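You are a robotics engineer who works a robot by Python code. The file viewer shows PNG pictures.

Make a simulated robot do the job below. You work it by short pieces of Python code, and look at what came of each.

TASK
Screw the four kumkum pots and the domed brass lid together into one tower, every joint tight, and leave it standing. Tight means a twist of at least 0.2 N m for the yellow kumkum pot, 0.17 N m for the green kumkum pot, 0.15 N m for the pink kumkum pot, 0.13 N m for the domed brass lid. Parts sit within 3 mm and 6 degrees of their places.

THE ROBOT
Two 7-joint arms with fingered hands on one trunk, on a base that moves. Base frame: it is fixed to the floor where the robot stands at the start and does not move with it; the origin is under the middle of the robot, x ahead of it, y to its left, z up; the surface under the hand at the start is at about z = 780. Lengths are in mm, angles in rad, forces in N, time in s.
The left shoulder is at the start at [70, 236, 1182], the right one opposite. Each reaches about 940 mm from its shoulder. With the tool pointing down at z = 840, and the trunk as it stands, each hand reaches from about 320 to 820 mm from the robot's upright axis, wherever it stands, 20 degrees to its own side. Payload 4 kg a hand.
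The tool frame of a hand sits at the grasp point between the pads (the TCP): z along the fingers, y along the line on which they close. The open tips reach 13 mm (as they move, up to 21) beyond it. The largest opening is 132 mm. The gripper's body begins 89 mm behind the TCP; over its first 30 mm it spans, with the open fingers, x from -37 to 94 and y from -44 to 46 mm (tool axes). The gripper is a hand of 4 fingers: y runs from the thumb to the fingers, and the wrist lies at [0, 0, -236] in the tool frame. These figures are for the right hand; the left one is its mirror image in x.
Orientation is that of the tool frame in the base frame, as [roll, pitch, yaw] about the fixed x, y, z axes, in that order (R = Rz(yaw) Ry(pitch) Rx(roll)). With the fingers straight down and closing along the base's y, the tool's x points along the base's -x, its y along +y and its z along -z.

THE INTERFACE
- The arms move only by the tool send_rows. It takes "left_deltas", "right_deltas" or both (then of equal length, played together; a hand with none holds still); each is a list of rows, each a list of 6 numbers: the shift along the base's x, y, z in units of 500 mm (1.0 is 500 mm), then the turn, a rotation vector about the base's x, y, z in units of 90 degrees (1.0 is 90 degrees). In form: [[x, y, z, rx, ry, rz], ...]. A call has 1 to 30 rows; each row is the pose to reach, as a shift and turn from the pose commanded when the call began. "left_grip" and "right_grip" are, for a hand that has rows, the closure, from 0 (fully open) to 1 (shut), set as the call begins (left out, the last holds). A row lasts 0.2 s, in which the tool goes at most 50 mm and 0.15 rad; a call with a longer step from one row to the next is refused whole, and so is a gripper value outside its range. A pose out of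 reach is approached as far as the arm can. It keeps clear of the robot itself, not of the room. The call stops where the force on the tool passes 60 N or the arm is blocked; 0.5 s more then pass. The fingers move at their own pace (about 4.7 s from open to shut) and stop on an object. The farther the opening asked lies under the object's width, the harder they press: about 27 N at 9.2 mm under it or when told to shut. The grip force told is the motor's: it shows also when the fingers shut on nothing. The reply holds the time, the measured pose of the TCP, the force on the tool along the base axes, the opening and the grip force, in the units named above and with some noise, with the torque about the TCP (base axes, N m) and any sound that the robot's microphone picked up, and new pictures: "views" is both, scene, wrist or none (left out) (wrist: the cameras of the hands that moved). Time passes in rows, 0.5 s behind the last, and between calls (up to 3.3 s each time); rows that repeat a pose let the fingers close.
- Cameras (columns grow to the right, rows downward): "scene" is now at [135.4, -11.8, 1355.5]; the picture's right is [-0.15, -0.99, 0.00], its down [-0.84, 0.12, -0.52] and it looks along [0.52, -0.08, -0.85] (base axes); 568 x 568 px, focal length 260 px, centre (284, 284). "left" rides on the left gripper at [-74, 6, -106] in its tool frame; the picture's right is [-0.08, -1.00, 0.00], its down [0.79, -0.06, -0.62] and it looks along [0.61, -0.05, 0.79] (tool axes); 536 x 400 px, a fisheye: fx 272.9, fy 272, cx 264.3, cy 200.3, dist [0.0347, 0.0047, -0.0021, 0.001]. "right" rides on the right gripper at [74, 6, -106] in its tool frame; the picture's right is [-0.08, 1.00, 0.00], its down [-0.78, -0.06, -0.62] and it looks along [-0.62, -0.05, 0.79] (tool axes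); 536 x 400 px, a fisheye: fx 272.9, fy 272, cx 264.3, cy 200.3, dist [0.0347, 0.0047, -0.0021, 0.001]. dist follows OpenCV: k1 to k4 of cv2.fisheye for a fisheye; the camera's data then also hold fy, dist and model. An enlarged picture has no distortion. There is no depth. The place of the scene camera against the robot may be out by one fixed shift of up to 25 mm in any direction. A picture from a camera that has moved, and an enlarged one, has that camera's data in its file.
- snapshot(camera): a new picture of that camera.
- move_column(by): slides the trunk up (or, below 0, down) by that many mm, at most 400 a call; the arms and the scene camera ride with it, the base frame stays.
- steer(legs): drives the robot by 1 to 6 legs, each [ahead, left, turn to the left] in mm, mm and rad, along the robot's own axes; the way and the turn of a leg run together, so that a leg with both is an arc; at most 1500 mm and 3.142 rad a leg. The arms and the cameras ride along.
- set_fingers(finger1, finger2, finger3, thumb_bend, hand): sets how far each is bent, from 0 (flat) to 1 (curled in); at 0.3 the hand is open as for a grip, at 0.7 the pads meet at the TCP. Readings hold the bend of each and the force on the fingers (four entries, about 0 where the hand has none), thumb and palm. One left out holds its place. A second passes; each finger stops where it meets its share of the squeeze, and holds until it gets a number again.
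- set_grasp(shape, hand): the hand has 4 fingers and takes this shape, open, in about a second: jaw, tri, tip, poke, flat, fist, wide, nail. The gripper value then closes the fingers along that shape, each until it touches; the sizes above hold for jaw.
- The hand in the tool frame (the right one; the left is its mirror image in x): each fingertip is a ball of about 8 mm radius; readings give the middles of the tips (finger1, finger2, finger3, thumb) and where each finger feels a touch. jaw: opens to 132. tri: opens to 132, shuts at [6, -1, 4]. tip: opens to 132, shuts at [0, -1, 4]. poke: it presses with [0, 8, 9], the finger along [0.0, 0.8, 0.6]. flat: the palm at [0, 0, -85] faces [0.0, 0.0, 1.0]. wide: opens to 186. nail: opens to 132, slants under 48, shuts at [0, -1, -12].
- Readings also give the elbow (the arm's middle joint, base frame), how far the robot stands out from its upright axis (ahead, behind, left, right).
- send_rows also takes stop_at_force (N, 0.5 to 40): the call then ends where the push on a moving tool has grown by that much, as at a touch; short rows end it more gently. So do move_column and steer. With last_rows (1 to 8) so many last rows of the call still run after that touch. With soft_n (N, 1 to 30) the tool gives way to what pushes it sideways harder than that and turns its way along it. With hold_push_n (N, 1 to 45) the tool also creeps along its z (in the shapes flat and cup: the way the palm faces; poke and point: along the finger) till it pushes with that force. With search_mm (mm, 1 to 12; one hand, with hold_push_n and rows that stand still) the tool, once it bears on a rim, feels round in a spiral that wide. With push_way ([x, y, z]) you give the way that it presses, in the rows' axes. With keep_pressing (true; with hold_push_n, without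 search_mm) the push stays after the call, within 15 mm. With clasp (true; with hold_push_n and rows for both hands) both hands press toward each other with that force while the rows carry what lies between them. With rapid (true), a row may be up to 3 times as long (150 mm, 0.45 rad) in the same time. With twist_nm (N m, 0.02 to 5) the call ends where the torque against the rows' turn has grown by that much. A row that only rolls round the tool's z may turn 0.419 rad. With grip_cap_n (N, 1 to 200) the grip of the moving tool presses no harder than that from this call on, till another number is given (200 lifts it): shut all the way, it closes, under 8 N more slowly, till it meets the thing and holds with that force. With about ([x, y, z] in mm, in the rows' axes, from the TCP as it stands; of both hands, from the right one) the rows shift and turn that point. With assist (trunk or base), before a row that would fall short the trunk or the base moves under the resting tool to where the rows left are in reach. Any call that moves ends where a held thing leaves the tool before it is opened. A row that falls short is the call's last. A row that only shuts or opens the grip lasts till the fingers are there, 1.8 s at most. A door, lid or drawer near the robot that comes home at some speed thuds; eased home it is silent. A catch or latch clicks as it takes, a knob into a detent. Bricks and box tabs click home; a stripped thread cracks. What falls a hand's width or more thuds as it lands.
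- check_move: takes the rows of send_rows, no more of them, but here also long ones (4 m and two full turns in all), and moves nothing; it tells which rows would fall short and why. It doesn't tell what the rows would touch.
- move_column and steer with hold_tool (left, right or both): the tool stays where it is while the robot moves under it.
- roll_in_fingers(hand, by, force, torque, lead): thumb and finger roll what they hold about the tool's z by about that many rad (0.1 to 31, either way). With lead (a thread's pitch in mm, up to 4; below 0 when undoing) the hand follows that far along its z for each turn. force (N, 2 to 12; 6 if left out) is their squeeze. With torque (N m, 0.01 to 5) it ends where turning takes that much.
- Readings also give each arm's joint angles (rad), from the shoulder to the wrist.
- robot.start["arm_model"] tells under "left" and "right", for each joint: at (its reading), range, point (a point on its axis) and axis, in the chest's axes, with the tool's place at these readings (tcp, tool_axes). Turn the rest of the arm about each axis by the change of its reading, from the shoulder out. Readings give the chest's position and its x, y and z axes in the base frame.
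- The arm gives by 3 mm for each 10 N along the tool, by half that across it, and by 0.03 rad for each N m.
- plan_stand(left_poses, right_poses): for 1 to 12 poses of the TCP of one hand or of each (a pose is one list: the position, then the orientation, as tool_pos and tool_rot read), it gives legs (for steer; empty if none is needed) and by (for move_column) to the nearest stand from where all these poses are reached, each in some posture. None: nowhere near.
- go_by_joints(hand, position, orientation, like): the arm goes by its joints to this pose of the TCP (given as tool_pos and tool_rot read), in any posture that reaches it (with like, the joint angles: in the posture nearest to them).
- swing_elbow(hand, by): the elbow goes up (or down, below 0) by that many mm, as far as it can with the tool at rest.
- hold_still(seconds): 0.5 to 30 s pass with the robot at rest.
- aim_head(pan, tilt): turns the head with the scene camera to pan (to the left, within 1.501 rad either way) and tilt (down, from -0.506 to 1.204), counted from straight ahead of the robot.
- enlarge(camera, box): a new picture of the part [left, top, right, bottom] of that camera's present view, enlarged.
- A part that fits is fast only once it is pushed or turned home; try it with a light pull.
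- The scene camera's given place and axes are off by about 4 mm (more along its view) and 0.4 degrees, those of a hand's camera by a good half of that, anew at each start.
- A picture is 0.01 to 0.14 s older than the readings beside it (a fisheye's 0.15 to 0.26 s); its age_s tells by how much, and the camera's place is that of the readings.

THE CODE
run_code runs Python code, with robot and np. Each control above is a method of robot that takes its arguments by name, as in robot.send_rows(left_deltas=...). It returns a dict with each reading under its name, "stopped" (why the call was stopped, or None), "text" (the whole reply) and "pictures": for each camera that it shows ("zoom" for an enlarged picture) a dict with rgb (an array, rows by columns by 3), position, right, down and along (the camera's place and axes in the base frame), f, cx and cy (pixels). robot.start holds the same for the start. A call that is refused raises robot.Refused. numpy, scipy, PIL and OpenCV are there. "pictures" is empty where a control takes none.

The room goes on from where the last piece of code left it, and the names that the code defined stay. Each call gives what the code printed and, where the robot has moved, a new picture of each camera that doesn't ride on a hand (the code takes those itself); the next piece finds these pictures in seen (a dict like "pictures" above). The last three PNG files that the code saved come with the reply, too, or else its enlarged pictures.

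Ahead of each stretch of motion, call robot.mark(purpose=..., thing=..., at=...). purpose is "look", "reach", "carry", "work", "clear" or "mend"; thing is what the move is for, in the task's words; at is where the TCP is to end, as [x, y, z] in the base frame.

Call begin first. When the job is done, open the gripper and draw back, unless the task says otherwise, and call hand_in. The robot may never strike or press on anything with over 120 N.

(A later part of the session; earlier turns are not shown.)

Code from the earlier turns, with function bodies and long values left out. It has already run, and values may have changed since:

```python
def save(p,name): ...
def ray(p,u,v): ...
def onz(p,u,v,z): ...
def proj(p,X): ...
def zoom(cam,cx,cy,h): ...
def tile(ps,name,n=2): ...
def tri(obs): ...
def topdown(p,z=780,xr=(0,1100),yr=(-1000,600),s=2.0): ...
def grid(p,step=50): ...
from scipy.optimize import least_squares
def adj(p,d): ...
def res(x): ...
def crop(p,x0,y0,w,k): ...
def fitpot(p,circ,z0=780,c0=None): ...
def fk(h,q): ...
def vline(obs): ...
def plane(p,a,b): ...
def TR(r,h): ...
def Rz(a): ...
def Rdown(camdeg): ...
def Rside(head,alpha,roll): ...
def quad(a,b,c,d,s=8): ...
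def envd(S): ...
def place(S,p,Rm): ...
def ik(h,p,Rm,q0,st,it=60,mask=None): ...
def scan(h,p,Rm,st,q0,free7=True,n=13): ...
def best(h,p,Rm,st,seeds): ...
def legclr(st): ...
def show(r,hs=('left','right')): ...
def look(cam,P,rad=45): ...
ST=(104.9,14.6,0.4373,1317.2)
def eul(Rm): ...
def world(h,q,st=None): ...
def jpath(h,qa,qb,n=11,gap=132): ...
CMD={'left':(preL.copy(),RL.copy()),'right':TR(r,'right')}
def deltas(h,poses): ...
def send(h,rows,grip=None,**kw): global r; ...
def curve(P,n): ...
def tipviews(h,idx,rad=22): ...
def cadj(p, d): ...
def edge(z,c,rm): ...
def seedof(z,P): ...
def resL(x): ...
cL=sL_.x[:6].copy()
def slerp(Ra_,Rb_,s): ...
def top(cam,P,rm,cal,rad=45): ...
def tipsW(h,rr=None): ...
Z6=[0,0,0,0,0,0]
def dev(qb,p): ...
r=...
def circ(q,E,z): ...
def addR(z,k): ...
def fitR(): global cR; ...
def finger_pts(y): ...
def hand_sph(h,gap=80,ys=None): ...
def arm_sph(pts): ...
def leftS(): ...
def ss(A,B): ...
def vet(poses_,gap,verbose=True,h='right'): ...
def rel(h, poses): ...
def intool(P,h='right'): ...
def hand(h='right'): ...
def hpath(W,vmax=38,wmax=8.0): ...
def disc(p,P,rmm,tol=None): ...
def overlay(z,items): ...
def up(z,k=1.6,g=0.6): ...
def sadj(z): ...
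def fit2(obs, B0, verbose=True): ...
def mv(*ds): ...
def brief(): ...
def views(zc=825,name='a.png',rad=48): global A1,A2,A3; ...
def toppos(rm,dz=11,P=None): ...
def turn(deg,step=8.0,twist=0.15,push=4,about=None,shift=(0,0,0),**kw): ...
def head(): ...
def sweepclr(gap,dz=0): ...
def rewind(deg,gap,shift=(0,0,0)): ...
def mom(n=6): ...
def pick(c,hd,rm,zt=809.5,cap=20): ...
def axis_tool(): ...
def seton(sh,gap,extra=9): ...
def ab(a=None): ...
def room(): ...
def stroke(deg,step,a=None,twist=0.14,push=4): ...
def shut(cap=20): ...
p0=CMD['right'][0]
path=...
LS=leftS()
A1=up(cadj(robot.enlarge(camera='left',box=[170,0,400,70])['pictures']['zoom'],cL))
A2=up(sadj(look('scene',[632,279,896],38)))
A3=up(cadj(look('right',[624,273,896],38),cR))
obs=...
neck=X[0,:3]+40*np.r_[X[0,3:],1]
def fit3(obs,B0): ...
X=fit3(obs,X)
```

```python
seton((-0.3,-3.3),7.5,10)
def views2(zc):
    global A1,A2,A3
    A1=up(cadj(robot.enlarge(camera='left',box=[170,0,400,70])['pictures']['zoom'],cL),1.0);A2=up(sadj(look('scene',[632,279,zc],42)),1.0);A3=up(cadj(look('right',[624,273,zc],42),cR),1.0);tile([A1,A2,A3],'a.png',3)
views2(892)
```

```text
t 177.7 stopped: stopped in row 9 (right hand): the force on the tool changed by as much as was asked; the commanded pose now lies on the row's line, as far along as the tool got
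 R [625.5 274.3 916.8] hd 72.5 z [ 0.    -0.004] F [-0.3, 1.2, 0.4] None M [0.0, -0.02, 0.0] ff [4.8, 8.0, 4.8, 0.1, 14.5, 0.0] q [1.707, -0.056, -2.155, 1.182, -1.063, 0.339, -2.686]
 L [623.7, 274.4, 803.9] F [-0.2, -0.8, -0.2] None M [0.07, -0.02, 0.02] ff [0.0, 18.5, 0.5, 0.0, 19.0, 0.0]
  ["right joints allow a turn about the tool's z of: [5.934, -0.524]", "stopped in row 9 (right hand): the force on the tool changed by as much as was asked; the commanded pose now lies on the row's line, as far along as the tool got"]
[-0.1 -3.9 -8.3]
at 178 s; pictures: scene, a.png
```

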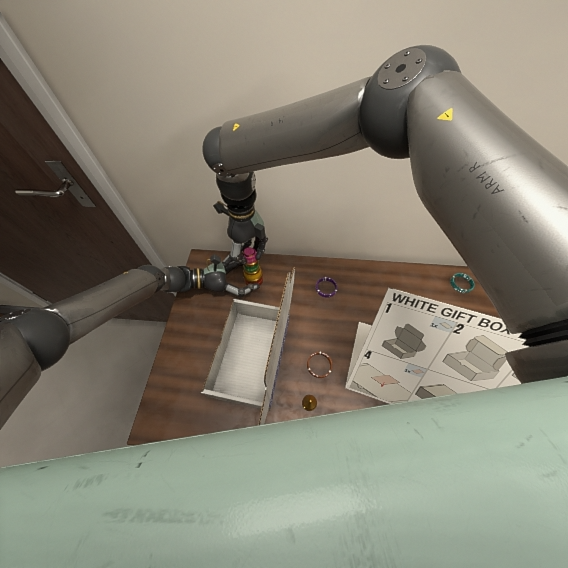

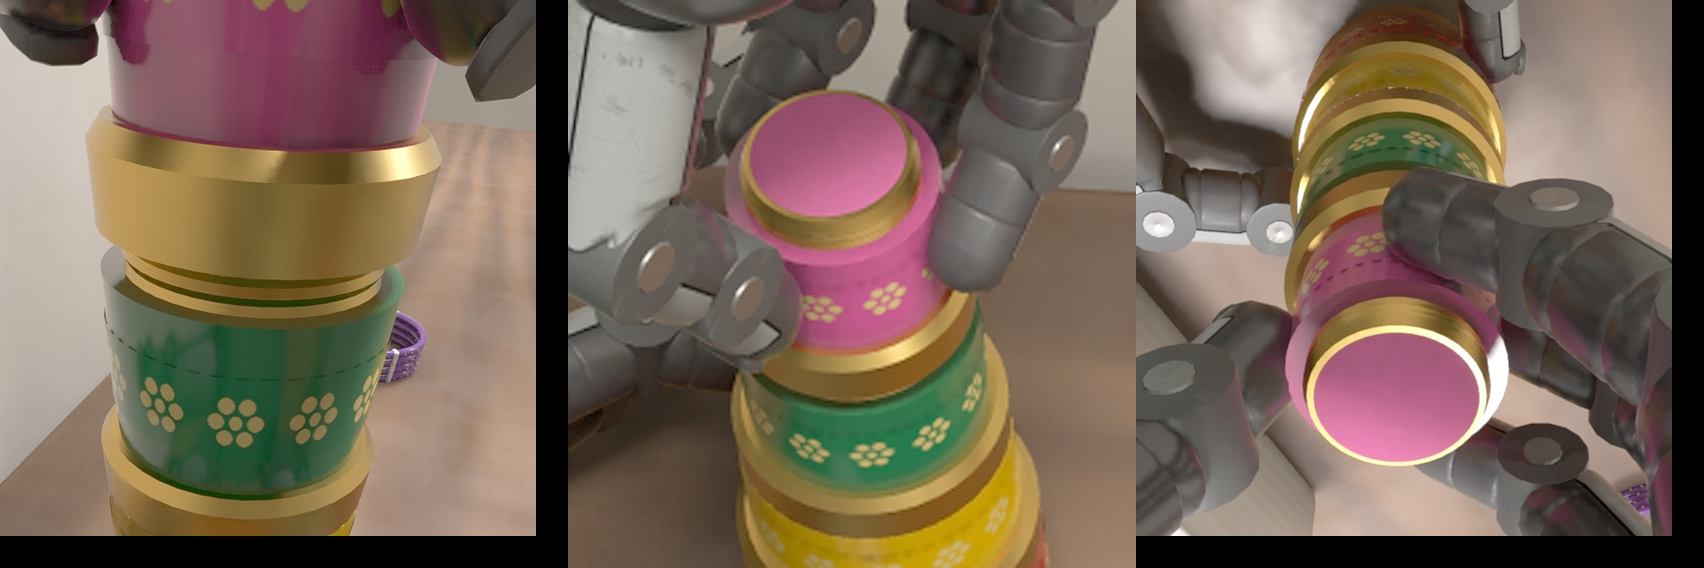

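```python
print(sweepclr(36),sweepclr(47,-3))
robot.mark(purpose='work',thing='pink kumkum pot',at=[625,274,912])
stroke(340,14,np.array([0.2,-0.7]));views2(892)
```

```text
[24.9 25.2] [20.7 25.2]
t 183.1 stopped: None
 R [624.4 273.1 913.5] hd 92.2 z [0.001 0.004] F [-0.1, 0.8, 3.8] None M [-0.01, -0.06, 0.03] ff [6.2, 9.6, 5.7, 0.0, 17.6, 0.0] q [1.393, 0.021, -1.546, 1.014, -1.485, -0.166, 2.953]
 L [623.8, 274.2, 803.9] F [0.3, -0.1, 0.3] None M [0.06, -0.07, 0.0] ff [0.0, 18.8, 0.5, 0.0, 18.9, 0.0]
  ["right joints allow a turn about the tool's z of: [0.0, -6.283]"]
at 183 s; pictures: scene, a.png
```

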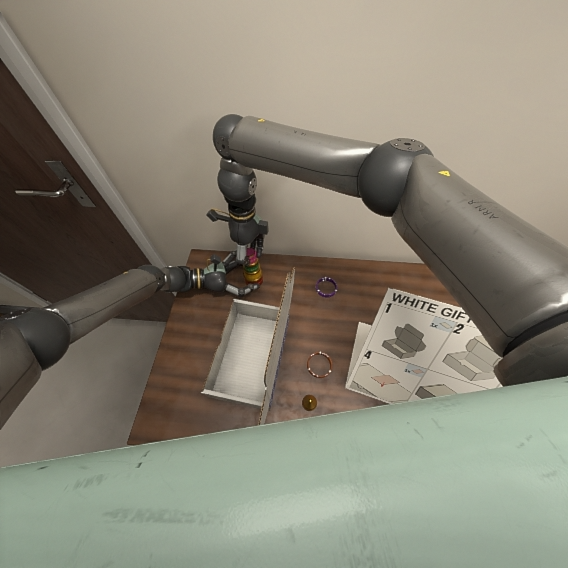

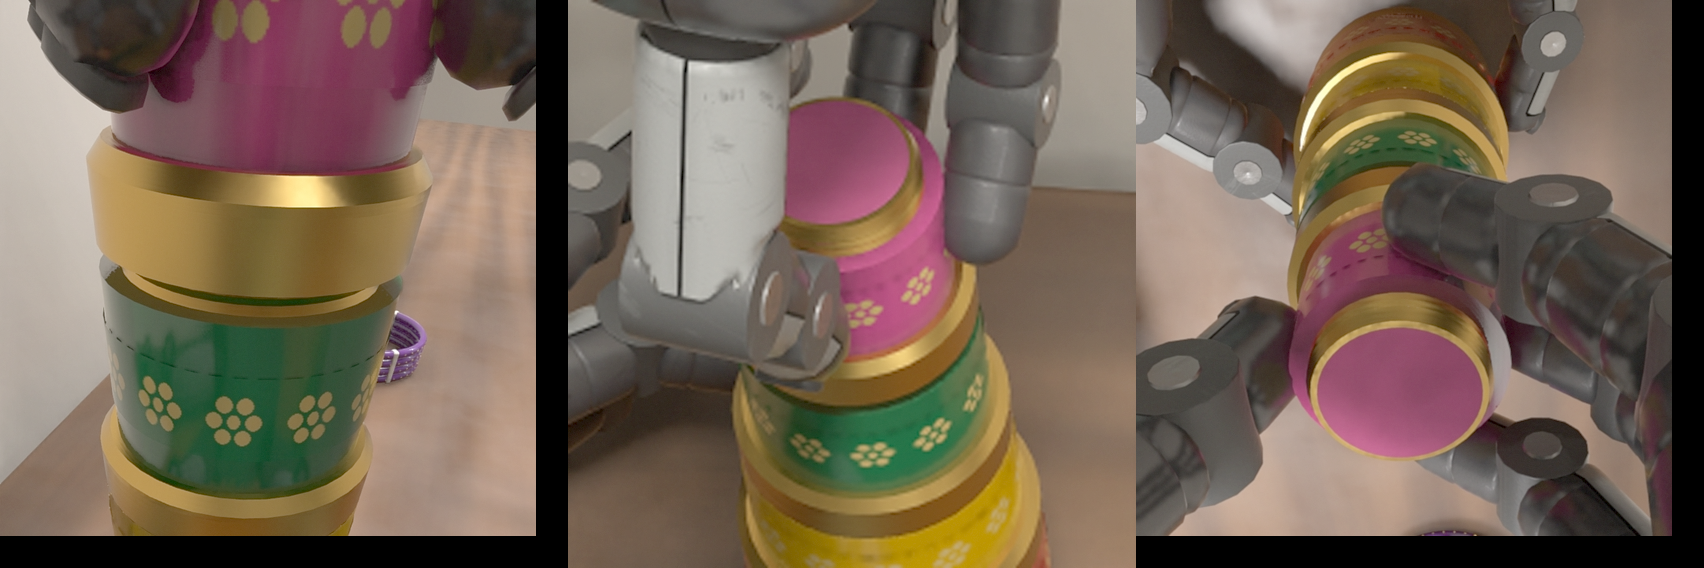

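```python
rewind(344,45,shift=[0,0.2,1.0])
zr=top('right',[624.5,274,925],13.25,cR);o=intool(zr['position']+(zr['c']-zr['position'])*13.25/zr['r']);print(o)
assert abs(o[0])<2.5 and abs(o[1])<3.5
shut();print(axis_tool());brief()
stroke(340,14,np.array([0.1,-0.6]));views2(892)
```

```text
open 185.5 45.5 [[22.7, 31.0, 6.1], [-0.3, 30.6, 5.0], [-22.9, 31.2, 4.7], [0.0, -33.1, 4.4]] [0.0, 0.0, 0.0, 0.0, 0.0, 0.0]
t 189.2 stopped: None
 R [625.5 271.9 914.1] hd 76.5 z [-0.003  0.004] F [0.2, 0.3, 0.1] None M [0.01, 0.03, -0.02] ff [0.0, 0.0, 0.0, 0.1, 0.1, 0.1] q [1.808, -0.105, -2.353, 1.255, -0.841, 0.452, -2.604]
 L [623.7, 274.4, 803.8] F [-1.4, 0.4, 0.3] None M [0.08, -0.09, 0.02] ff [0.0, 18.3, 0.4, 0.1, 19.2, 0.0]
  ["right joints allow a turn about the tool's z of: [5.934, -0.524]"]
right top [626.5 274.1 925. ] r 13.21 err 0.03 scaled [626.5 273.9 924.7]
[  2.2   0.4 -10.6]
shut 191.7 [5.2, 5.1, 2.2, 0.0, 10.8, 0.0] 15.1 [[18.4, 8.0, 5.4], [0.4, 17.8, 4.5], [-16.8, 3.2, 4.0], [0.1, -19.5, 3.2]]
(array([ 1.6794, -0.8262]), np.float64(18.80794768445981))
t 191.7 stopped: None
 R [624.9 272.  913.2] hd 76.5 z [-0.002  0.004] F [0.5, 0.1, -0.4] [0.01, 0.23, -0.08] M [0.01, -0.04, -0.03] ff [5.2, 5.1, 2.2, 0.0, 10.8, 0.0] q [1.806, -0.105, -2.351, 1.255, -0.841, 0.45, -2.599]
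 L [623.8, 274.4, 804.0] F [1.0, -0.9, 1.2] [-0.09, -0.21, 0.29] M [0.02, -0.02, -0.01] ff [0.0, 18.5, 0.4, 0.0, 19.1, 0.0]
  ["right joints allow a turn about the tool's z of: [5.934, -0.524]"]
t 197.1 stopped: None
 R [624.6 273.6 911.4] hd 96.4 z [0.002 0.001] F [-1.9, 1.1, 4.7] None M [-0.01, 0.0, 0.04] ff [9.3, 9.3, 3.8, 0.0, 18.0, 0.0] q [1.386, 0.019, -1.541, 1.005, -1.487, -0.173, 2.873]
 L [623.8, 274.2, 804.0] F [1.1, -1.7, -0.2] None M [-0.03, -0.05, -0.04] ff [0.0, 19.1, 0.5, 0.1, 18.7, 0.1]
  ["right joints allow a turn about the tool's z of: [0.0, -6.283]"]
at 197 s; pictures: scene, a.png
```

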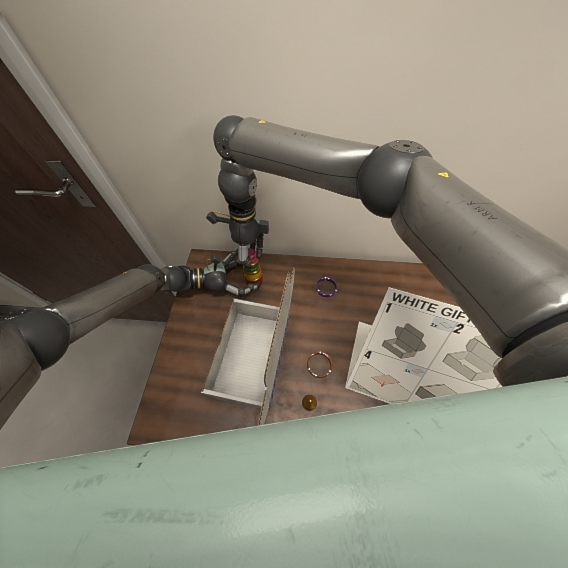

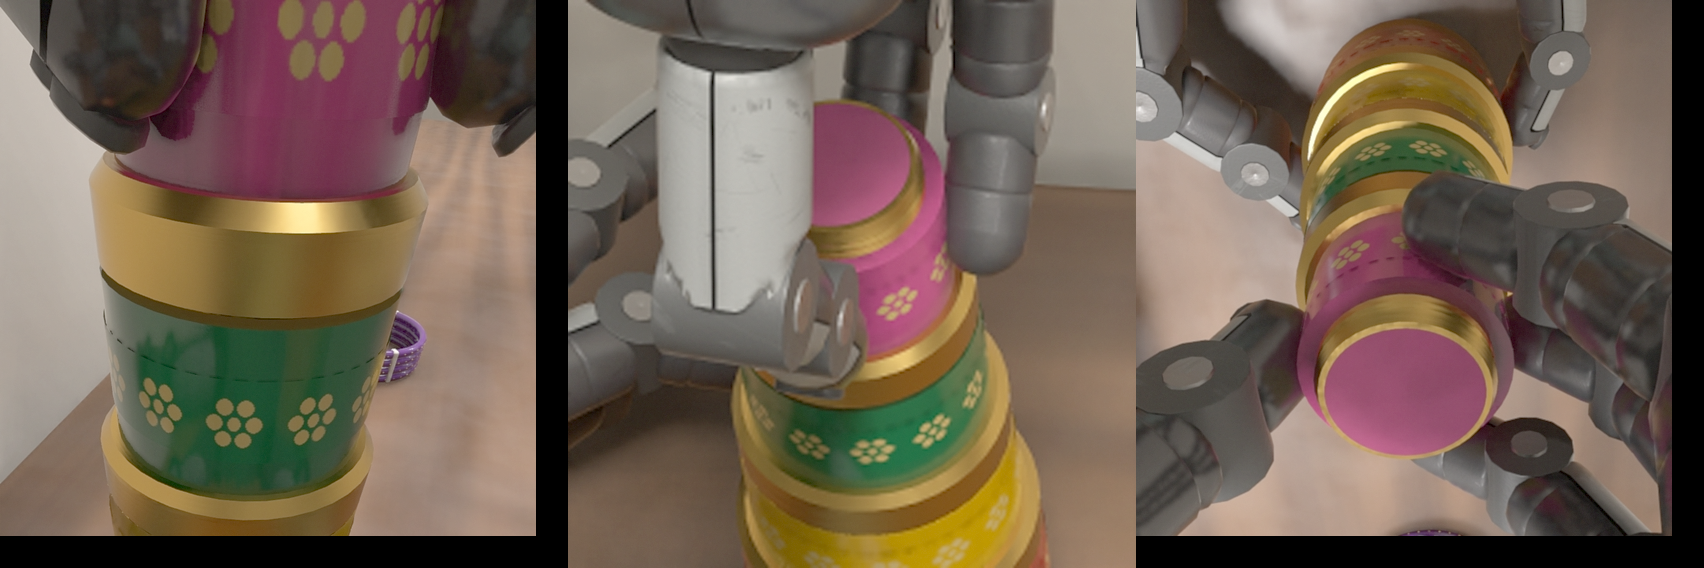

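```python
rewind(280,45,shift=[-0.4,1.0,1.2])
zr=top('right',[624.5,274,923],13.25,cR);o=intool(zr['position']+(zr['c']-zr['position'])*13.25/zr['r']);print(o)
assert abs(o[0])<3 and abs(o[1])<4
shut();a_=axis_tool()[0];print(a_)
stroke(170,12,a_,twist=0.13)
if not r['stopped']: stroke(80,4,a_,twist=0.10)
if r['stopped']: turn(8,1.3,0.27,0,about=ab(a_))
views2(892)
```

```text
open 199.2 48.1 [[22.6, 30.6, 5.4], [-0.6, 31.0, 4.6], [-22.9, 31.6, 5.0], [0.4, -34.2, 3.6]] [0.1, 0.0, 0.1, 0.1, 0.0, 0.0]
t 202.4 stopped: None
 R [623.3 274.9 910.8] hd 16.7 z [ 0.002 -0.007] F [0.1, 0.2, -0.5] None M [-0.02, 0.02, -0.01] ff [0.0, 0.0, 0.0, 0.0, 0.0, 0.0] q [1.744, -0.082, -2.246, 1.203, -0.972, 0.389, -1.648]
 L [623.7, 274.6, 803.9] F [-0.2, -0.3, -0.2] None M [0.06, -0.06, 0.01] ff [0.1, 18.4, 0.5, 0.0, 18.9, 0.0]
  ["right joints allow a turn about the tool's z of: [4.887, -1.571]"]
right top [623.7 271.9 923. ] r 13.57 err 0.02 scaled [625.5 272.3 925.2]
[  1.4   3.3 -14.4]
shut 204.9 [6.2, 6.5, 6.8, 0.1, 16.4, 0.0] 19.4 [[17.2, 3.7, 3.9], [-0.5, 17.9, 5.5], [-18.4, 4.1, 4.9], [0.1, -19.2, 2.5]]
[-0.6498 -0.6789]
t 208.4 stopped: None
 R [623.  275.7 908.8] hd 206.0 z [-0.005 -0.001] F [0.1, -0.8, 4.4] None M [-0.03, 0.01, 0.04] ff [6.6, 6.6, 8.1, 0.0, 17.6, 0.0] q [1.428, 0.009, -1.639, 1.011, -1.435, -0.08, 0.983]
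 L [623.6, 274.5, 803.9] F [0.1, 0.7, 0.3] None M [0.03, -0.05, -0.03] ff [0.1, 18.5, 0.5, 0.0, 18.8, 0.0]
  ["right joints allow a turn about the tool's z of: [1.92, -4.538]"]
t 211.0 stopped: stopped in row 10 (right hand): the torque grew by the amount asked; the commanded pose is now the measured one
 R [623.2 275.1 908.2] hd 170.8 z [-0.006 -0.001] F [-0.3, 0.1, 0.3] None M [0.04, 0.07, 0.05] ff [7.0, 7.9, 8.4, 0.0, 17.3, 0.0] q [1.384, 0.009, -1.543, 0.988, -1.485, -0.168, 1.566]
 L [623.8, 274.5, 804.1] F [-1.1, 1.4, -0.6] None M [0.0, -0.04, -0.06] ff [0.0, 18.8, 0.5, 0.0, 18.8, 0.0]
  ["right joints allow a turn about the tool's z of: [1.396, -5.061]", 'stopped in row 10 (right hand): the torque grew by the amount asked; the commanded pose is now the measured one']
t 212.7 stopped: None
 R [622.9 275.  908.3] hd 163.1 z [-0.006  0.005] F [-1.1, -0.2, -0.2] None M [0.01, 0.0, 0.19] ff [8.8, 8.3, 8.6, 0.1, 16.2, 0.0] q [1.48, 0.009, -1.744, 1.049, -1.37, 0.012, 1.782]
 L [623.5, 274.4, 804.1] F [0.0, 0.7, 0.0] None M [-0.01, -0.04, -0.22] ff [0.0, 19.5, 0.4, 0.0, 18.9, 0.1]
  ["right joints allow a turn about the tool's z of: [1.222, -5.236]"]
at 213 s; pictures: scene, a.png
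```

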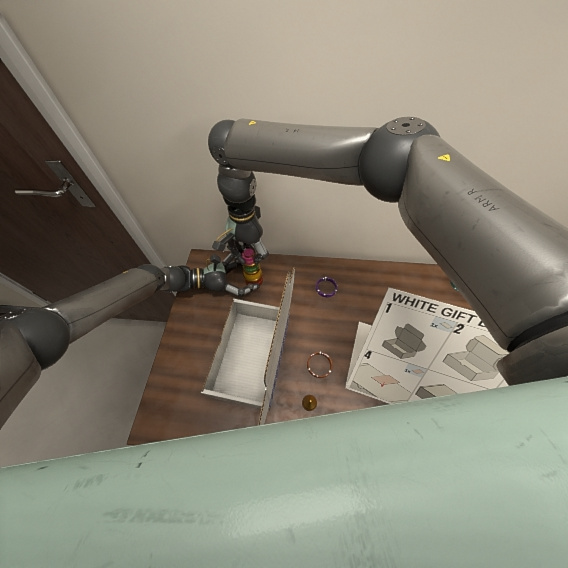

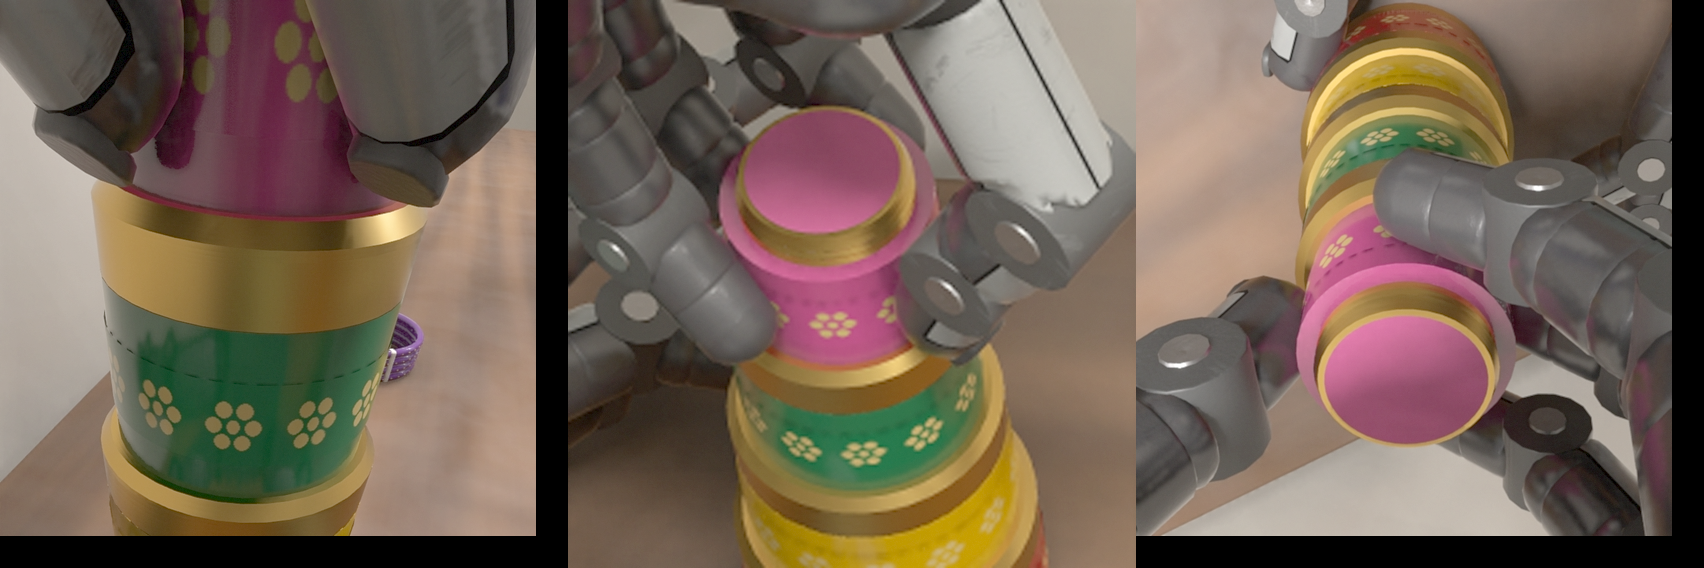

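```python
turn(3,1,0.1,0,about=ab(a_))
LID=np.array([327,16.5]);CMD['right']=TR(r,'right');p0=CMD['right'][0];h0=head()
for hd in(200,230,260,290,320,350,380):
    H=place(hand_sph('right',52),np.r_[LID,794],Rdown(hd));print(hd,envd(H).min().round())
for j in(-2.0,-2.2,-2.4):
    b=best('right',[*LID,794],Rdown(300),ST,[[1.3,0.2,j,2.2,-1.1,-.6,0]]);print(None if b is None else (b[:3],b[3][3:].round()))
path=hpath([[*p0,h0],[623,273,950,h0],[640,215,990,h0+8],[640,110,1000,h0+28],[560,35,960,h0+60],[440,18,890,265],[350,16.5,850,292],[*LID,834,300]],vmax=44,wmax=8.3)
vet(path+[(np.r_[LID,794],Rdown(300))],52)
```

```text
t 213.5 stopped: None
 R [622.8 274.7 908.2] hd 160.1 z [0.002 0.003] F [-0.1, 0.9, -0.3] None M [0.01, 0.03, 0.21] ff [9.9, 8.0, 8.3, 0.0, 15.4, 0.1] q [1.524, 0.005, -1.829, 1.084, -1.312, 0.075, 1.88]
 L [623.5, 274.4, 804.1] F [0.8, 0.9, 0.1] None M [0.03, -0.03, -0.2] ff [0.0, 19.8, 0.3, 0.0, 18.9, 0.0]
  ["right joints allow a turn about the tool's z of: [1.222, -5.411]"]
200 24.0
230 27.0
260 14.0
290 18.0
320 36.0
350 30.0
380 26.0
((np.float64(0.07008525638431329), np.float64(15.327651556197964), array([ 1.0688,  0.3566, -2.    ,  2.238 , -1.396 , -0.7374,  0.2627])), array([[ 566., -134., 1146.],
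       [ 364.,   54., 1088.],
       [ 327.,   17., 1030.],
       [ 327.,   17.,  975.]]))
((np.float64(0.2605742426921367), np.float64(16.22638278556829), array([ 1.249 ,  0.2484, -2.2   ,  2.2527, -1.1883, -0.6782,  0.3134])), array([[ 581.,  -90., 1193.],
       [ 360.,   53., 1091.],
       [ 327.,   17., 1030.],
       [ 327.,   17.,  975.]]))
((np.float64(0.16563000000000017), np.float64(17.060751355538088), array([ 1.4272,  0.0799, -2.4   ,  2.2669, -0.9462, -0.619 ,  0.3861])), array([[ 577.,  -32., 1246.],
       [ 355.,   52., 1094.],
       [ 327.,   17., 1030.],
       [ 327.,   17.,  975.]]))
[623. 275. 921.] hd 160 env 65 arm 81 left 24 [ 1.54 -0.   -1.83  1.07 -1.33  0.09  1.87] 
[623. 273. 946.] hd 160 env 66 arm 81 left 36 [ 1.58  0.01 -1.8   1.11 -1.37  0.11  1.89] 
[631. 253. 974.] hd 163 env 64 arm 78 left 71 [ 1.62  0.09 -1.78  1.2  -1.4   0.12  1.86] 
[640. 215. 990.] hd 168 env 57 arm 77 left 110 [ 1.66  0.21 -1.77  1.35 -1.42  0.12  1.79] 
[640. 173. 996.] hd 175 env 50 arm 86 left 146 [ 1.68  0.33 -1.76  1.51 -1.42  0.11  1.7 ] 
[640. 132. 999.] hd 183 env 41 arm 94 left 181 [ 1.7   0.45 -1.77  1.64 -1.42  0.1   1.58] 
[ 639.  102. 1000.] hd 191 env 26 arm 102 left 210 [ 1.71  0.54 -1.79  1.74 -1.41  0.1   1.44] 
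[625.  77. 993.] hd 198 env 27 arm 121 left 219 [ 1.71  0.61 -1.8   1.84 -1.4   0.07  1.34] 
[602.  56. 981.] hd 206 env 30 arm 140 left 219 [ 1.7   0.67 -1.82  1.96 -1.38  0.03  1.26] 
[577.  41. 969.] hd 214 env 30 arm 125 left 220 [ 1.68  0.7  -1.84  2.07 -1.36 -0.01  1.19] 
[554.  34. 957.] hd 222 env 30 arm 112 left 223 [ 1.66  0.71 -1.86  2.14 -1.34 -0.06  1.11] 
[534.  29. 945.] hd 230 env 35 arm 102 left 226 [ 1.64  0.7  -1.88  2.19 -1.33 -0.1   1.03] 
[514.  25. 933.] hd 238 env 39 arm 94 left 231 [ 1.62  0.69 -1.9   2.24 -1.31 -0.15  0.95] 
[493.  22. 920.] hd 246 env 39 arm 86 left 239 [ 1.59  0.67 -1.92  2.28 -1.3  -0.2   0.87] 
[472.  20. 907.] hd 254 env 41 arm 79 left 250 [ 1.56  0.63 -1.95  2.31 -1.29 -0.26  0.79] 
[449.  18. 895.] hd 262 env 46 arm 72 left 263 [ 1.52  0.59 -1.98  2.34 -1.28 -0.32  0.72] 
[425.  18. 883.] hd 270 env 44 arm 65 left 264 [ 1.49  0.53 -2.    2.36 -1.28 -0.38  0.66] 
[398.  17. 872.] hd 278 env 42 arm 59 left 267 [ 1.45  0.46 -2.03  2.38 -1.28 -0.44  0.61] 
[370.  17. 860.] hd 286 env 40 arm 54 left 273 [ 1.4   0.38 -2.06  2.39 -1.29 -0.51  0.57] 
[347.  16. 848.] hd 293 env 38 arm 44 left 280 [ 1.36  0.3  -2.09  2.39 -1.3  -0.56  0.53] 
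[334.  16. 839.] hd 298 env 38 arm 37 left 284 [ 1.33  0.26 -2.12  2.37 -1.3  -0.6   0.48] 
[327.  16. 834.] hd 300 env 37 arm 34 left 287 [ 1.31  0.24 -2.13  2.36 -1.3  -0.61  0.46] 
[327.  16. 794.] hd 300 env 23 arm 16 left 280 [ 1.23  0.27 -2.17  2.25 -1.22 -0.69  0.31] 
every row is in reach
at 214 s; pictures: scene
```

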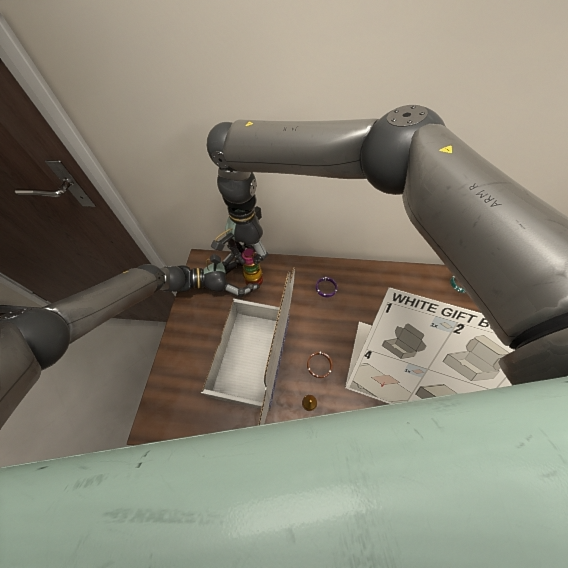

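```python
robot.mark(purpose='clear',thing='pink kumkum pot',at=[623,273,950])
send('right',[Z6],grip=1-45/132);print(r['right_finger forces'],r['right_finger_gap']);assert max(r['right_finger forces'])<0.6
CMD['right']=TR(r,'right');p0=CMD['right'][0];h0=head()
path=hpath([[*p0,h0],[623,274,950,h0],[640,215,995,h0+10],[645,105,1005,h0+32],[560,28,965,h0+68],[440,15,895,275],[350,15,855,304],[*LID,836,314]],vmax=44,wmax=8.3)
print(len(path),min(envd(place(hand_sph('right',52),p,Rm)).min() for p,Rm in path));c=robot.check_move(right_deltas=np.array(rel('right',path)).tolist())['text'];print(c[:40]);assert c.startswith('every')
robot.mark(purpose='reach',thing='domed brass lid',at=[*LID.round(),794])
send('right',rel('right',path),grip=1-52/132);brief();print(r['right_elbow'])
ZL=up(cadj(look('right',[*LID,795],32),cR),1.6,0.7);save(ZL,'b.png')
zs=sadj(top('scene',[633,282,922],13.3,np.zeros(6),80))
tile([robot.snapshot(camera='right')['pictures']['right'],overlay(zs,[])],'a.png',2)
```

```text
[0.0, 0.0, 0.1, 0.0, 0.1, 0.0] 47.9
23 32.58400621324267
every row is in reach
right fingertips a
t 220.4 stopped: None
 R [328.   16.2 836.1] hd 314.0 z [ 0.003 -0.002] F [0.5, 0.1, -0.3] None M [0.0, 0.03, -0.02] ff [0.0, 0.1, 0.0, 0.0, 0.0, 0.0] q [1.475, 0.106, -2.281, 2.386, -1.105, -0.578, 0.272]
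 L [623.7, 274.1, 803.9] F [-0.8, 0.2, -0.1] None M [0.07, -0.04, -0.01] ff [0.0, 18.2, 0.4, 0.0, 19.0, 0.1]
  ["right joints allow a turn about the tool's z of: [2.793, -3.316]"]
[582.7, -34.8, 1263.2]
scene top [634. 282. 922.] r 13.48 err 0.04 scaled [628.7 279.  929.5]
at 220 s; pictures: scene, b.png, a.png
```

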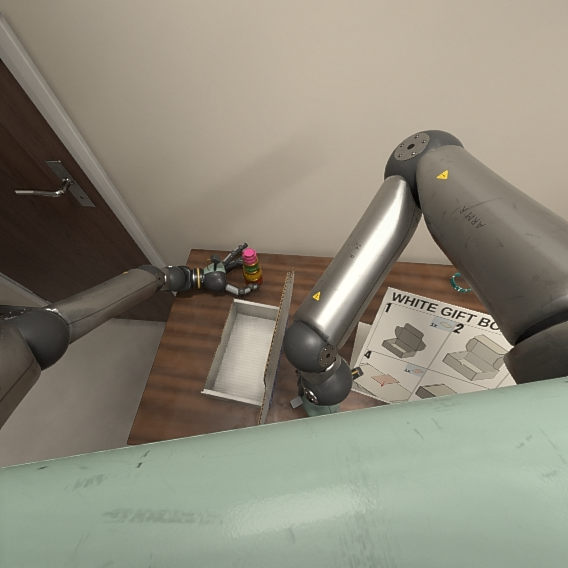

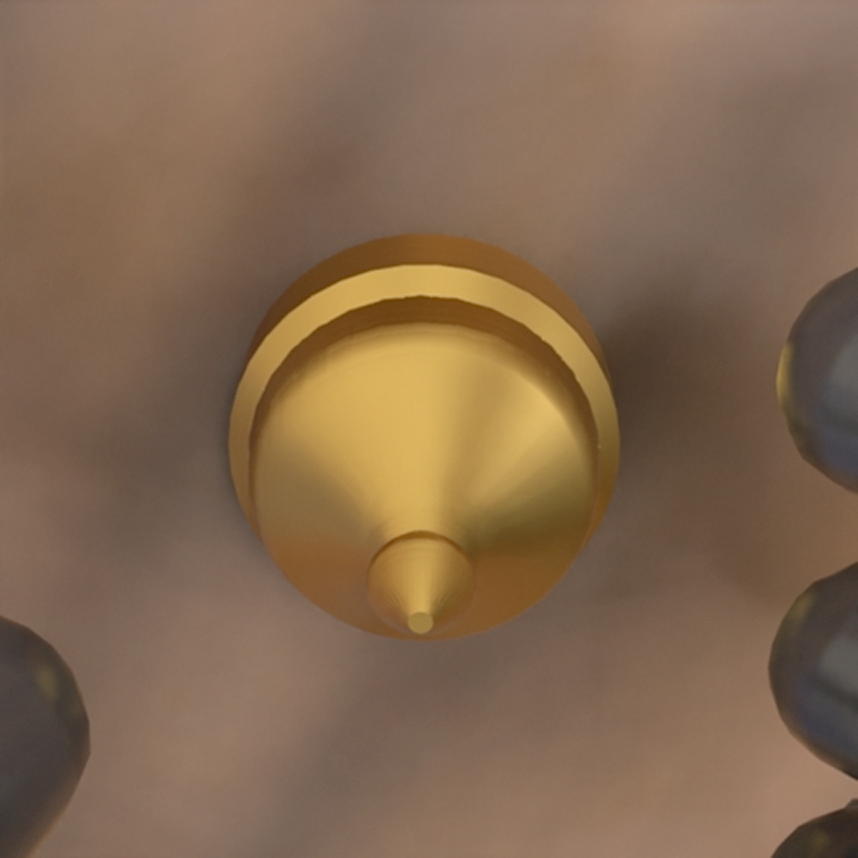

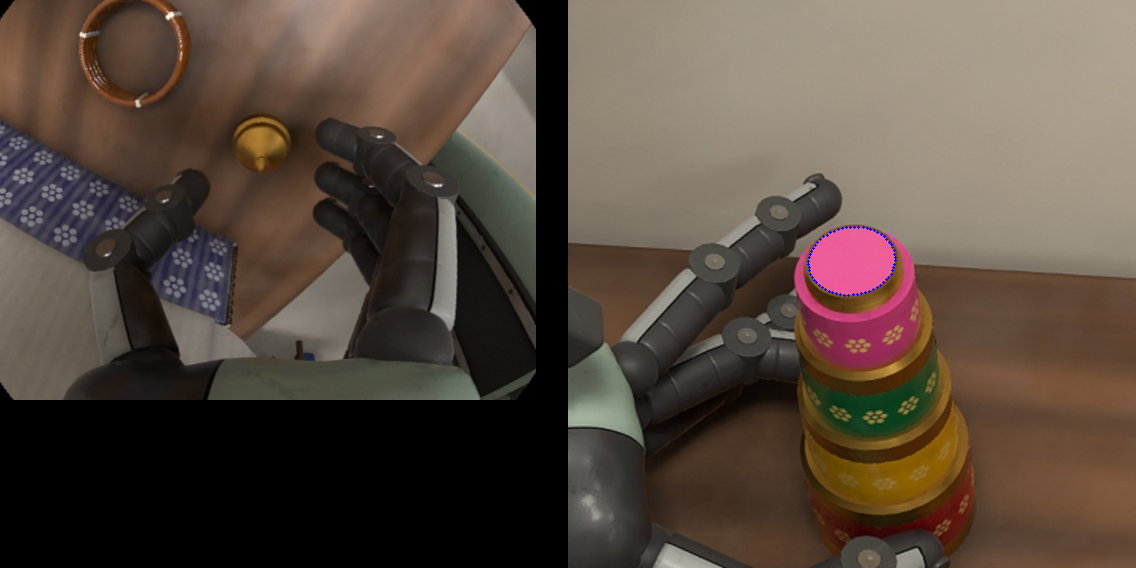

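```python
x=fitpot(ZL,dict(bot=[(262,322),(300,275),(360,243),(425,234),(490,244),(550,280),(592,335)],
 sk=[(229,450),(243,375),(285,315),(350,275),(425,264),(500,277),(565,320),(607,385),(620,455),(607,510),(243,510)],
 b0=[(250,450),(270,380),(330,320),(425,296),(520,322),(580,385),(599,447)],
 tip=[(408,623),(420,611),(432,623),(420,634)]),z0=780.5)
LID=x[:2].copy();print(intool([*LID,780.5]))
for zz in(788,789,790):print(zz,circ(ZL,np.repeat([(229,450),(243,375),(285,315),(350,275),(425,264),(500,277),(565,320),(607,385),(620,455),(607,510),(243,510)],2,0),zz))
```

```text
centre [325.8  15.5] rms 0.07
   bot d=36.1 z=0.0
   sk d=36.7 z=8.5
   b0 d=32.4 z=10.5
   tip d=2.1 z=38.5
[-1.2  2.1 55.6]
788 (array([325.4835,  15.9275]), np.float64(18.482593637481646))
789 (array([325.7867,  15.5402]), np.float64(18.362077687094732))
790 (array([326.0899,  15.1529]), np.float64(18.24156173671125))
at 220 s; pictures: none, as the robot has not moved
```

```python
Rg=Rdown(315);tgt=np.r_[LID,794.3]-Rg[:,1]*0.3;p0=TR(r,'right')[0]
P=[p0+(tgt-p0)*np.array([a,a,b]) for a,b in((.5,.25),(1,.55),(1,.8),(1,.93),(1,.99),(1,1))]
send('right',rel('right',[(p,Rg) for p in P]),grip=1-46/132,stop_at_force=3);brief()
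ZL=up(cadj(look('right',[*LID,795],32),cR),1.6,0.7);save({'rgb':overlay(ZL,[('lid',[*LID,780.5])])},'b.png');print(tgt,intool([*LID,780.5]),tipsW('right'))
```

```text
t 223.3 stopped: None
 R [324.   15.8 794.7] hd 314.9 z [ 0.    -0.005] F [-0.3, -1.0, 0.9] None M [-0.08, 0.03, 0.03] ff [1.0, 0.9, 0.2, 0.1, 0.0, 0.0] q [1.293, 0.201, -2.248, 2.264, -1.15, -0.665, 0.096]
 L [623.8, 274.0, 803.9] F [0.9, 0.6, -0.6] None M [0.0, -0.07, 0.0] ff [0.1, 18.4, 0.5, 0.1, 18.8, 0.0]
  ["right joints allow a turn about the tool's z of: [2.967, -3.142]"]
[326.0111  15.7338 794.3   ] [ 1.4 -1.1 14.2] [[318.7777 -22.6144 789.8047]
 [302.2573  -6.4644 790.0134]
 [287.1531  10.8115 789.6164]
 [346.8777  38.8676 791.2825]]
at 223 s; pictures: scene, b.png
```

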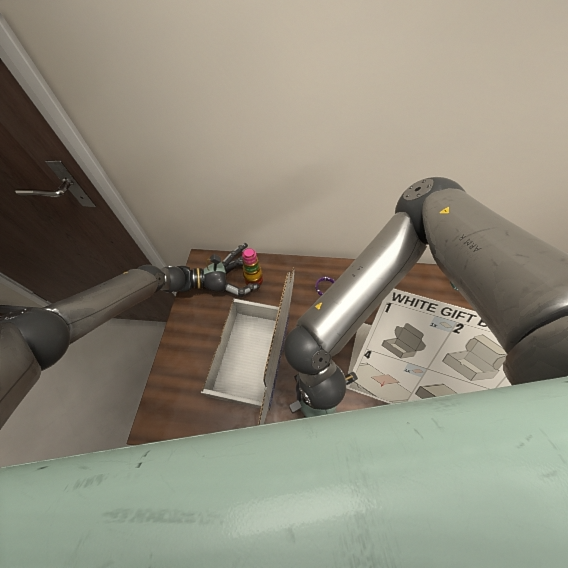

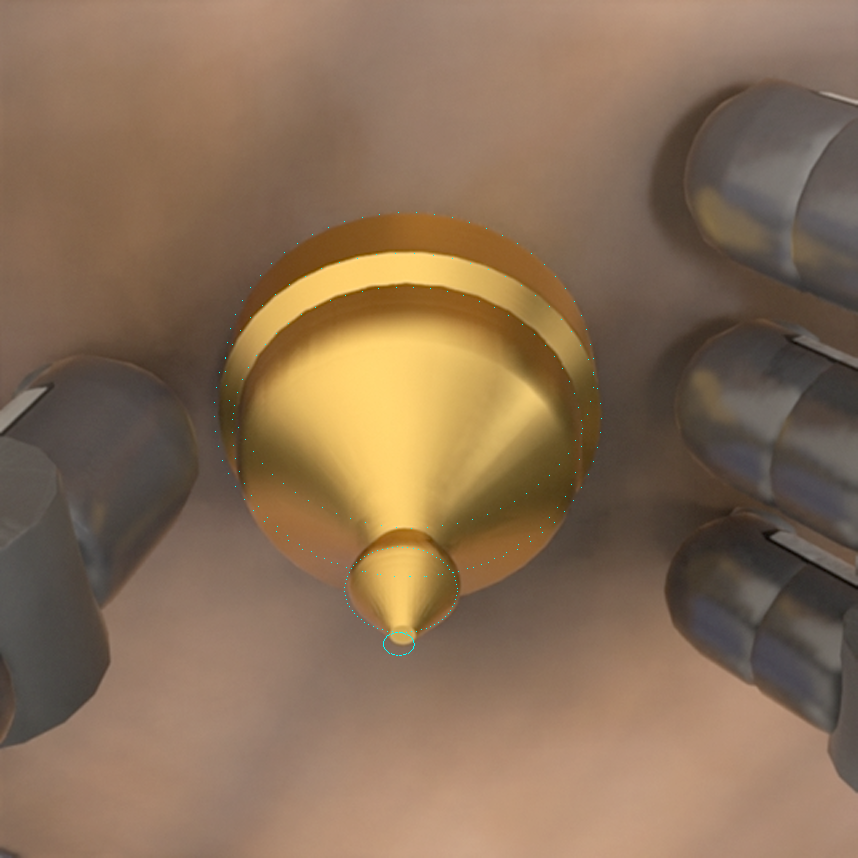

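```python
d=Rg[:,0]*0.8-Rg[:,1]*0.4+[0,0,0.7]
send('right',mv(d,d),grip=1.0,grip_cap_n=20)
if r['right_finger forces'][4]<6: send('right',[Z6],grip=1.0)
hand();print(axis_tool())
ZL=up(cadj(look('right',[*LID,795],32),cR),1.6,0.7);save({'rgb':overlay(ZL,[('lid',[*LID,780.5])])},'b.png')
```

```text
t 224.9 stopped: None
right_tool_pos: [326.0, 15.1, 795.6]
right_tool_rot: [3.138, -0.004, -0.787]
right_wrist_force: [0.2, -0.6, 0.3]
right_mean force: [-0.13, -0.17, 0.35]
right_moment: [0.01, 0.01, 0.01]
right_finger_gap: 27.0
right_gripper_force: 0.1
right_shape: jaw
right_bend: [0.68, 0.6, 0.67, 0.59]
right_finger forces: [0.1, 0.3, 0.0, 0.1, 0.1, 0.0]
right_fingertips: [[23.1, 12.1, 5.2], [-0.5, 25.3, 6.3], [-22.1, 13.0, 5.1], [0.5, -28.0, 2.5]]
right_joint angles: [1.295, 0.204, -2.246, 2.265, -1.15, -0.667, 0.094]
right_elbow: [580.5, -73.2, 1202.8]
right joints allow a turn about the tool's z of: [2.967, -3.142]
Traceback (most recent call last):
  File "code88", line 5, in <module>
    hand();print(axis_tool())
                 ~~~~~~~~~^^
  File "code68", line 6, in axis_tool
    T=np.array([t for t in r['right_touch'] if t is not None and not isinstance(t,str)])[:,:2];s=np.linalg.lstsq(np.c_[2*T,np.ones(len(T))],(T**2).sum(1),rcond=None)[0];return s[:2],np.sqrt(s[2]+s[:2]@s[:2])
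                           ~^^^^^^^^^^^^^^^
KeyError: 'right_touch'
at 225 s; pictures: scene
```

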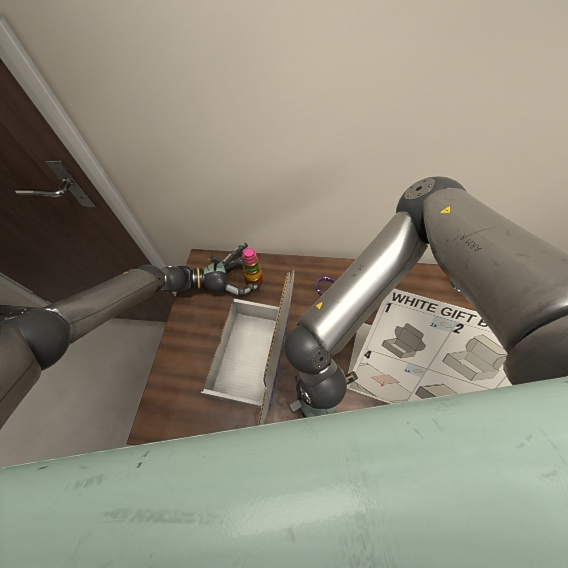

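```python
r=robot.hold_still(seconds=1.0);hand()
if 'right_touch' in r: print(axis_tool())
ZL=up(cadj(look('right',[*LID,795],32),cR),1.6,0.7);save({'rgb':overlay(ZL,[('lid',[*LID,780.5])])},'b.png')
```

```text
t 225.9 stopped: None
right_tool_pos: [326.1, 16.6, 795.4]
right_tool_rot: [3.14, -0.002, -0.787]
right_wrist_force: [0.9, 1.5, 4.0]
right_mean force: [0.12, 0.45, 1.76]
right_moment: [0.0, -0.01, -0.01]
right_finger_gap: 22.6
right_gripper_force: 5.3
right_shape: jaw
right_bend: [0.72, 0.61, 0.71, 0.6]
right_finger forces: [2.1, 2.9, 2.5, 0.0, 5.0, 0.0]
right_fingertips: [[22.9, 3.7, 3.2], [-0.1, 22.9, 5.4], [-23.6, 7.8, 4.5], [-0.1, -24.7, 3.3]]
right_touch: [[18.0, 3.6, 8.7], [0.0, 17.9, 7.7], [-18.4, 5.9, 7.4], [0.0, -17.6, 6.8]]
right_joint angles: [1.297, 0.204, -2.244, 2.269, -1.152, -0.665, 0.098]
right_elbow: [580.8, -75.2, 1204.4]
(array([-0.4877,  0.2856]), np.float64(18.274226991107085))
at 226 s; pictures: scene, b.png
```

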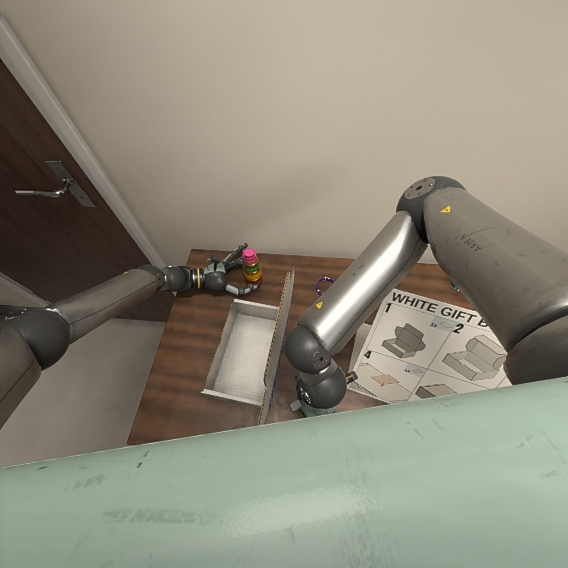

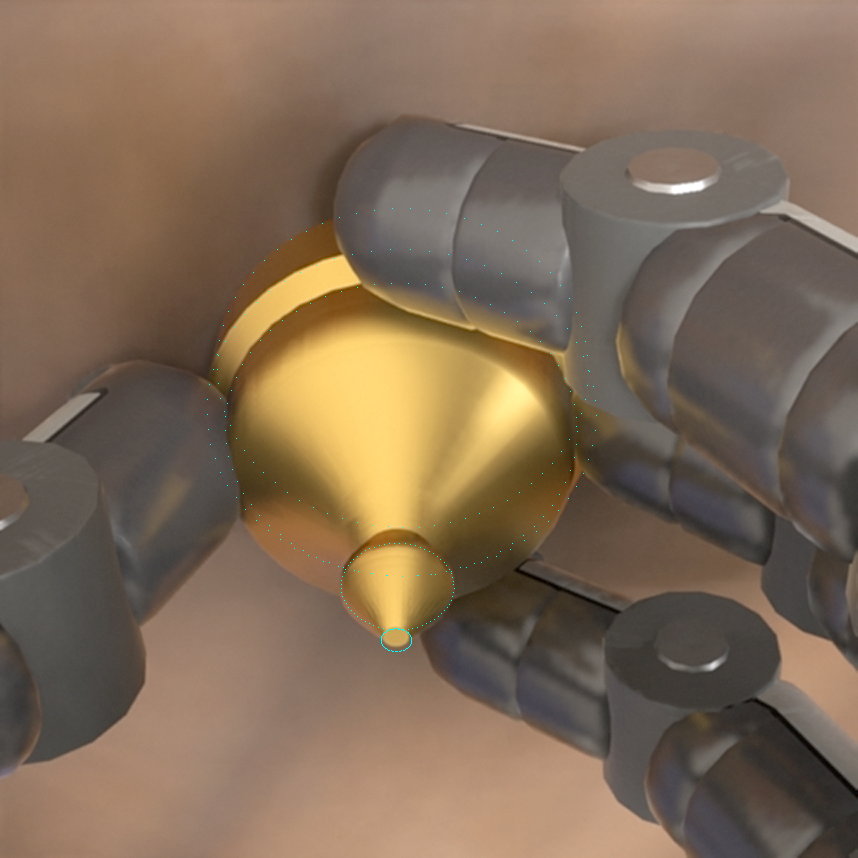

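```python
robot.mark(purpose='carry',thing='domed brass lid',at=[624,274,935])
send('right',mv((0,0,1),(0,0,2.5),(0,0,4.5),(0,0,6.5),(0,0,8)));hand()
if 'right_touch' in r: print(axis_tool())
p=TR(r,'right')[0];ZL=up(cadj(look('right',p,32),cR),1.6,0.7);save({'rgb':overlay(ZL,[('lid',p+[-0.3,-1.1,-14.9])])},'b.png')
```

```text
t 227.4 stopped: None
right_tool_pos: [325.7, 17.0, 802.7]
right_tool_rot: [3.138, -0.004, -0.787]
right_wrist_force: [0.3, -0.5, -0.9]
right_moment: [-0.02, 0.0, -0.02]
right_finger_gap: 18.7
right_gripper_force: 10.6
right_shape: jaw
right_bend: [0.73, 0.61, 0.71, 0.61]
right_finger forces: [0.1, 4.0, 1.1, 0.0, 4.9, 0.1]
right_fingertips: [[23.0, 1.5, 2.8], [0.1, 22.0, 4.8], [-22.6, 3.9, 4.1], [0.3, -22.4, 2.4]]
right_touch: [-, [0.1, 16.1, 6.1], [-16.0, 2.7, 9.0], [0.0, -14.7, 5.0]]
right_joint angles: [1.309, 0.201, -2.238, 2.286, -1.166, -0.654, 0.119]
right_elbow: [580.8, -71.4, 1208.4]
right joints allow a turn about the tool's z of: [2.967, -3.142]
(array([-0.7111,  0.7025]), np.float64(15.418875532936585))
at 227 s; pictures: scene, b.png
```

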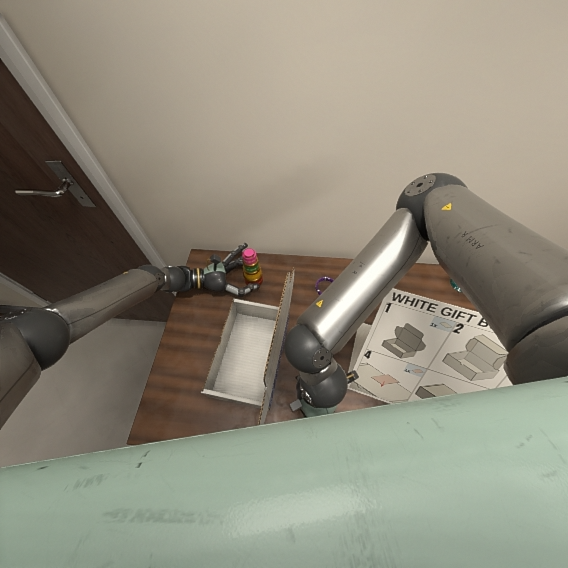

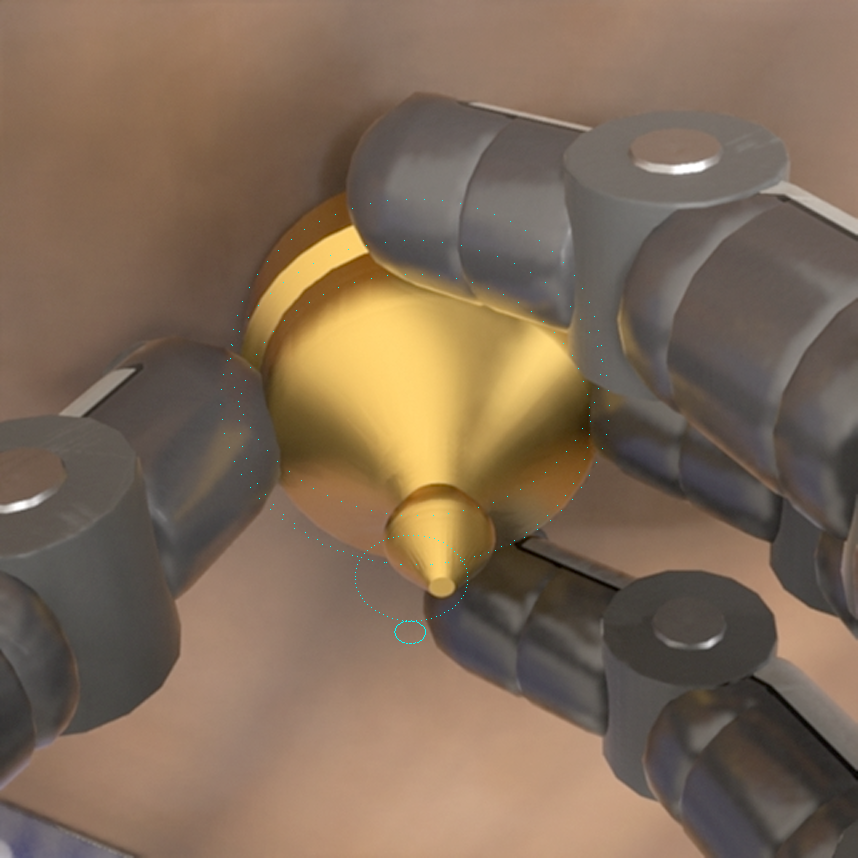

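```python
r=robot.hold_still(seconds=1.5);hand()
p=TR(r,'right')[0];ZL=up(cadj(look('right',p,32),cR),1.6,0.7);save(ZL,'b.png')
```

```text
t 228.9 stopped: None
right_tool_pos: [325.7, 17.0, 802.6]
right_tool_rot: [3.138, -0.004, -0.787]
right_wrist_force: [0.3, -0.3, 0.0]
right_mean force: [0.1, -0.06, -0.17]
right_moment: [0.03, 0.02, 0.01]
right_finger_gap: 16.4
right_gripper_force: 14.0
right_shape: jaw
right_bend: [0.74, 0.61, 0.72, 0.62]
right_finger forces: [0.1, 7.5, 3.7, 0.1, 9.4, 0.0]
right_fingertips: [[22.7, -2.0, 2.3], [-0.2, 22.2, 5.9], [-23.4, 4.0, 4.3], [-0.3, -21.2, 3.5]]
right_touch: [-, [-0.6, 16.3, 5.5], [-17.9, 1.6, 12.0], [0.1, -13.9, 3.9]]
right_joint angles: [1.309, 0.201, -2.238, 2.286, -1.166, -0.654, 0.119]
right_elbow: [580.8, -71.4, 1208.4]
at 229 s; pictures: scene, b.png
```

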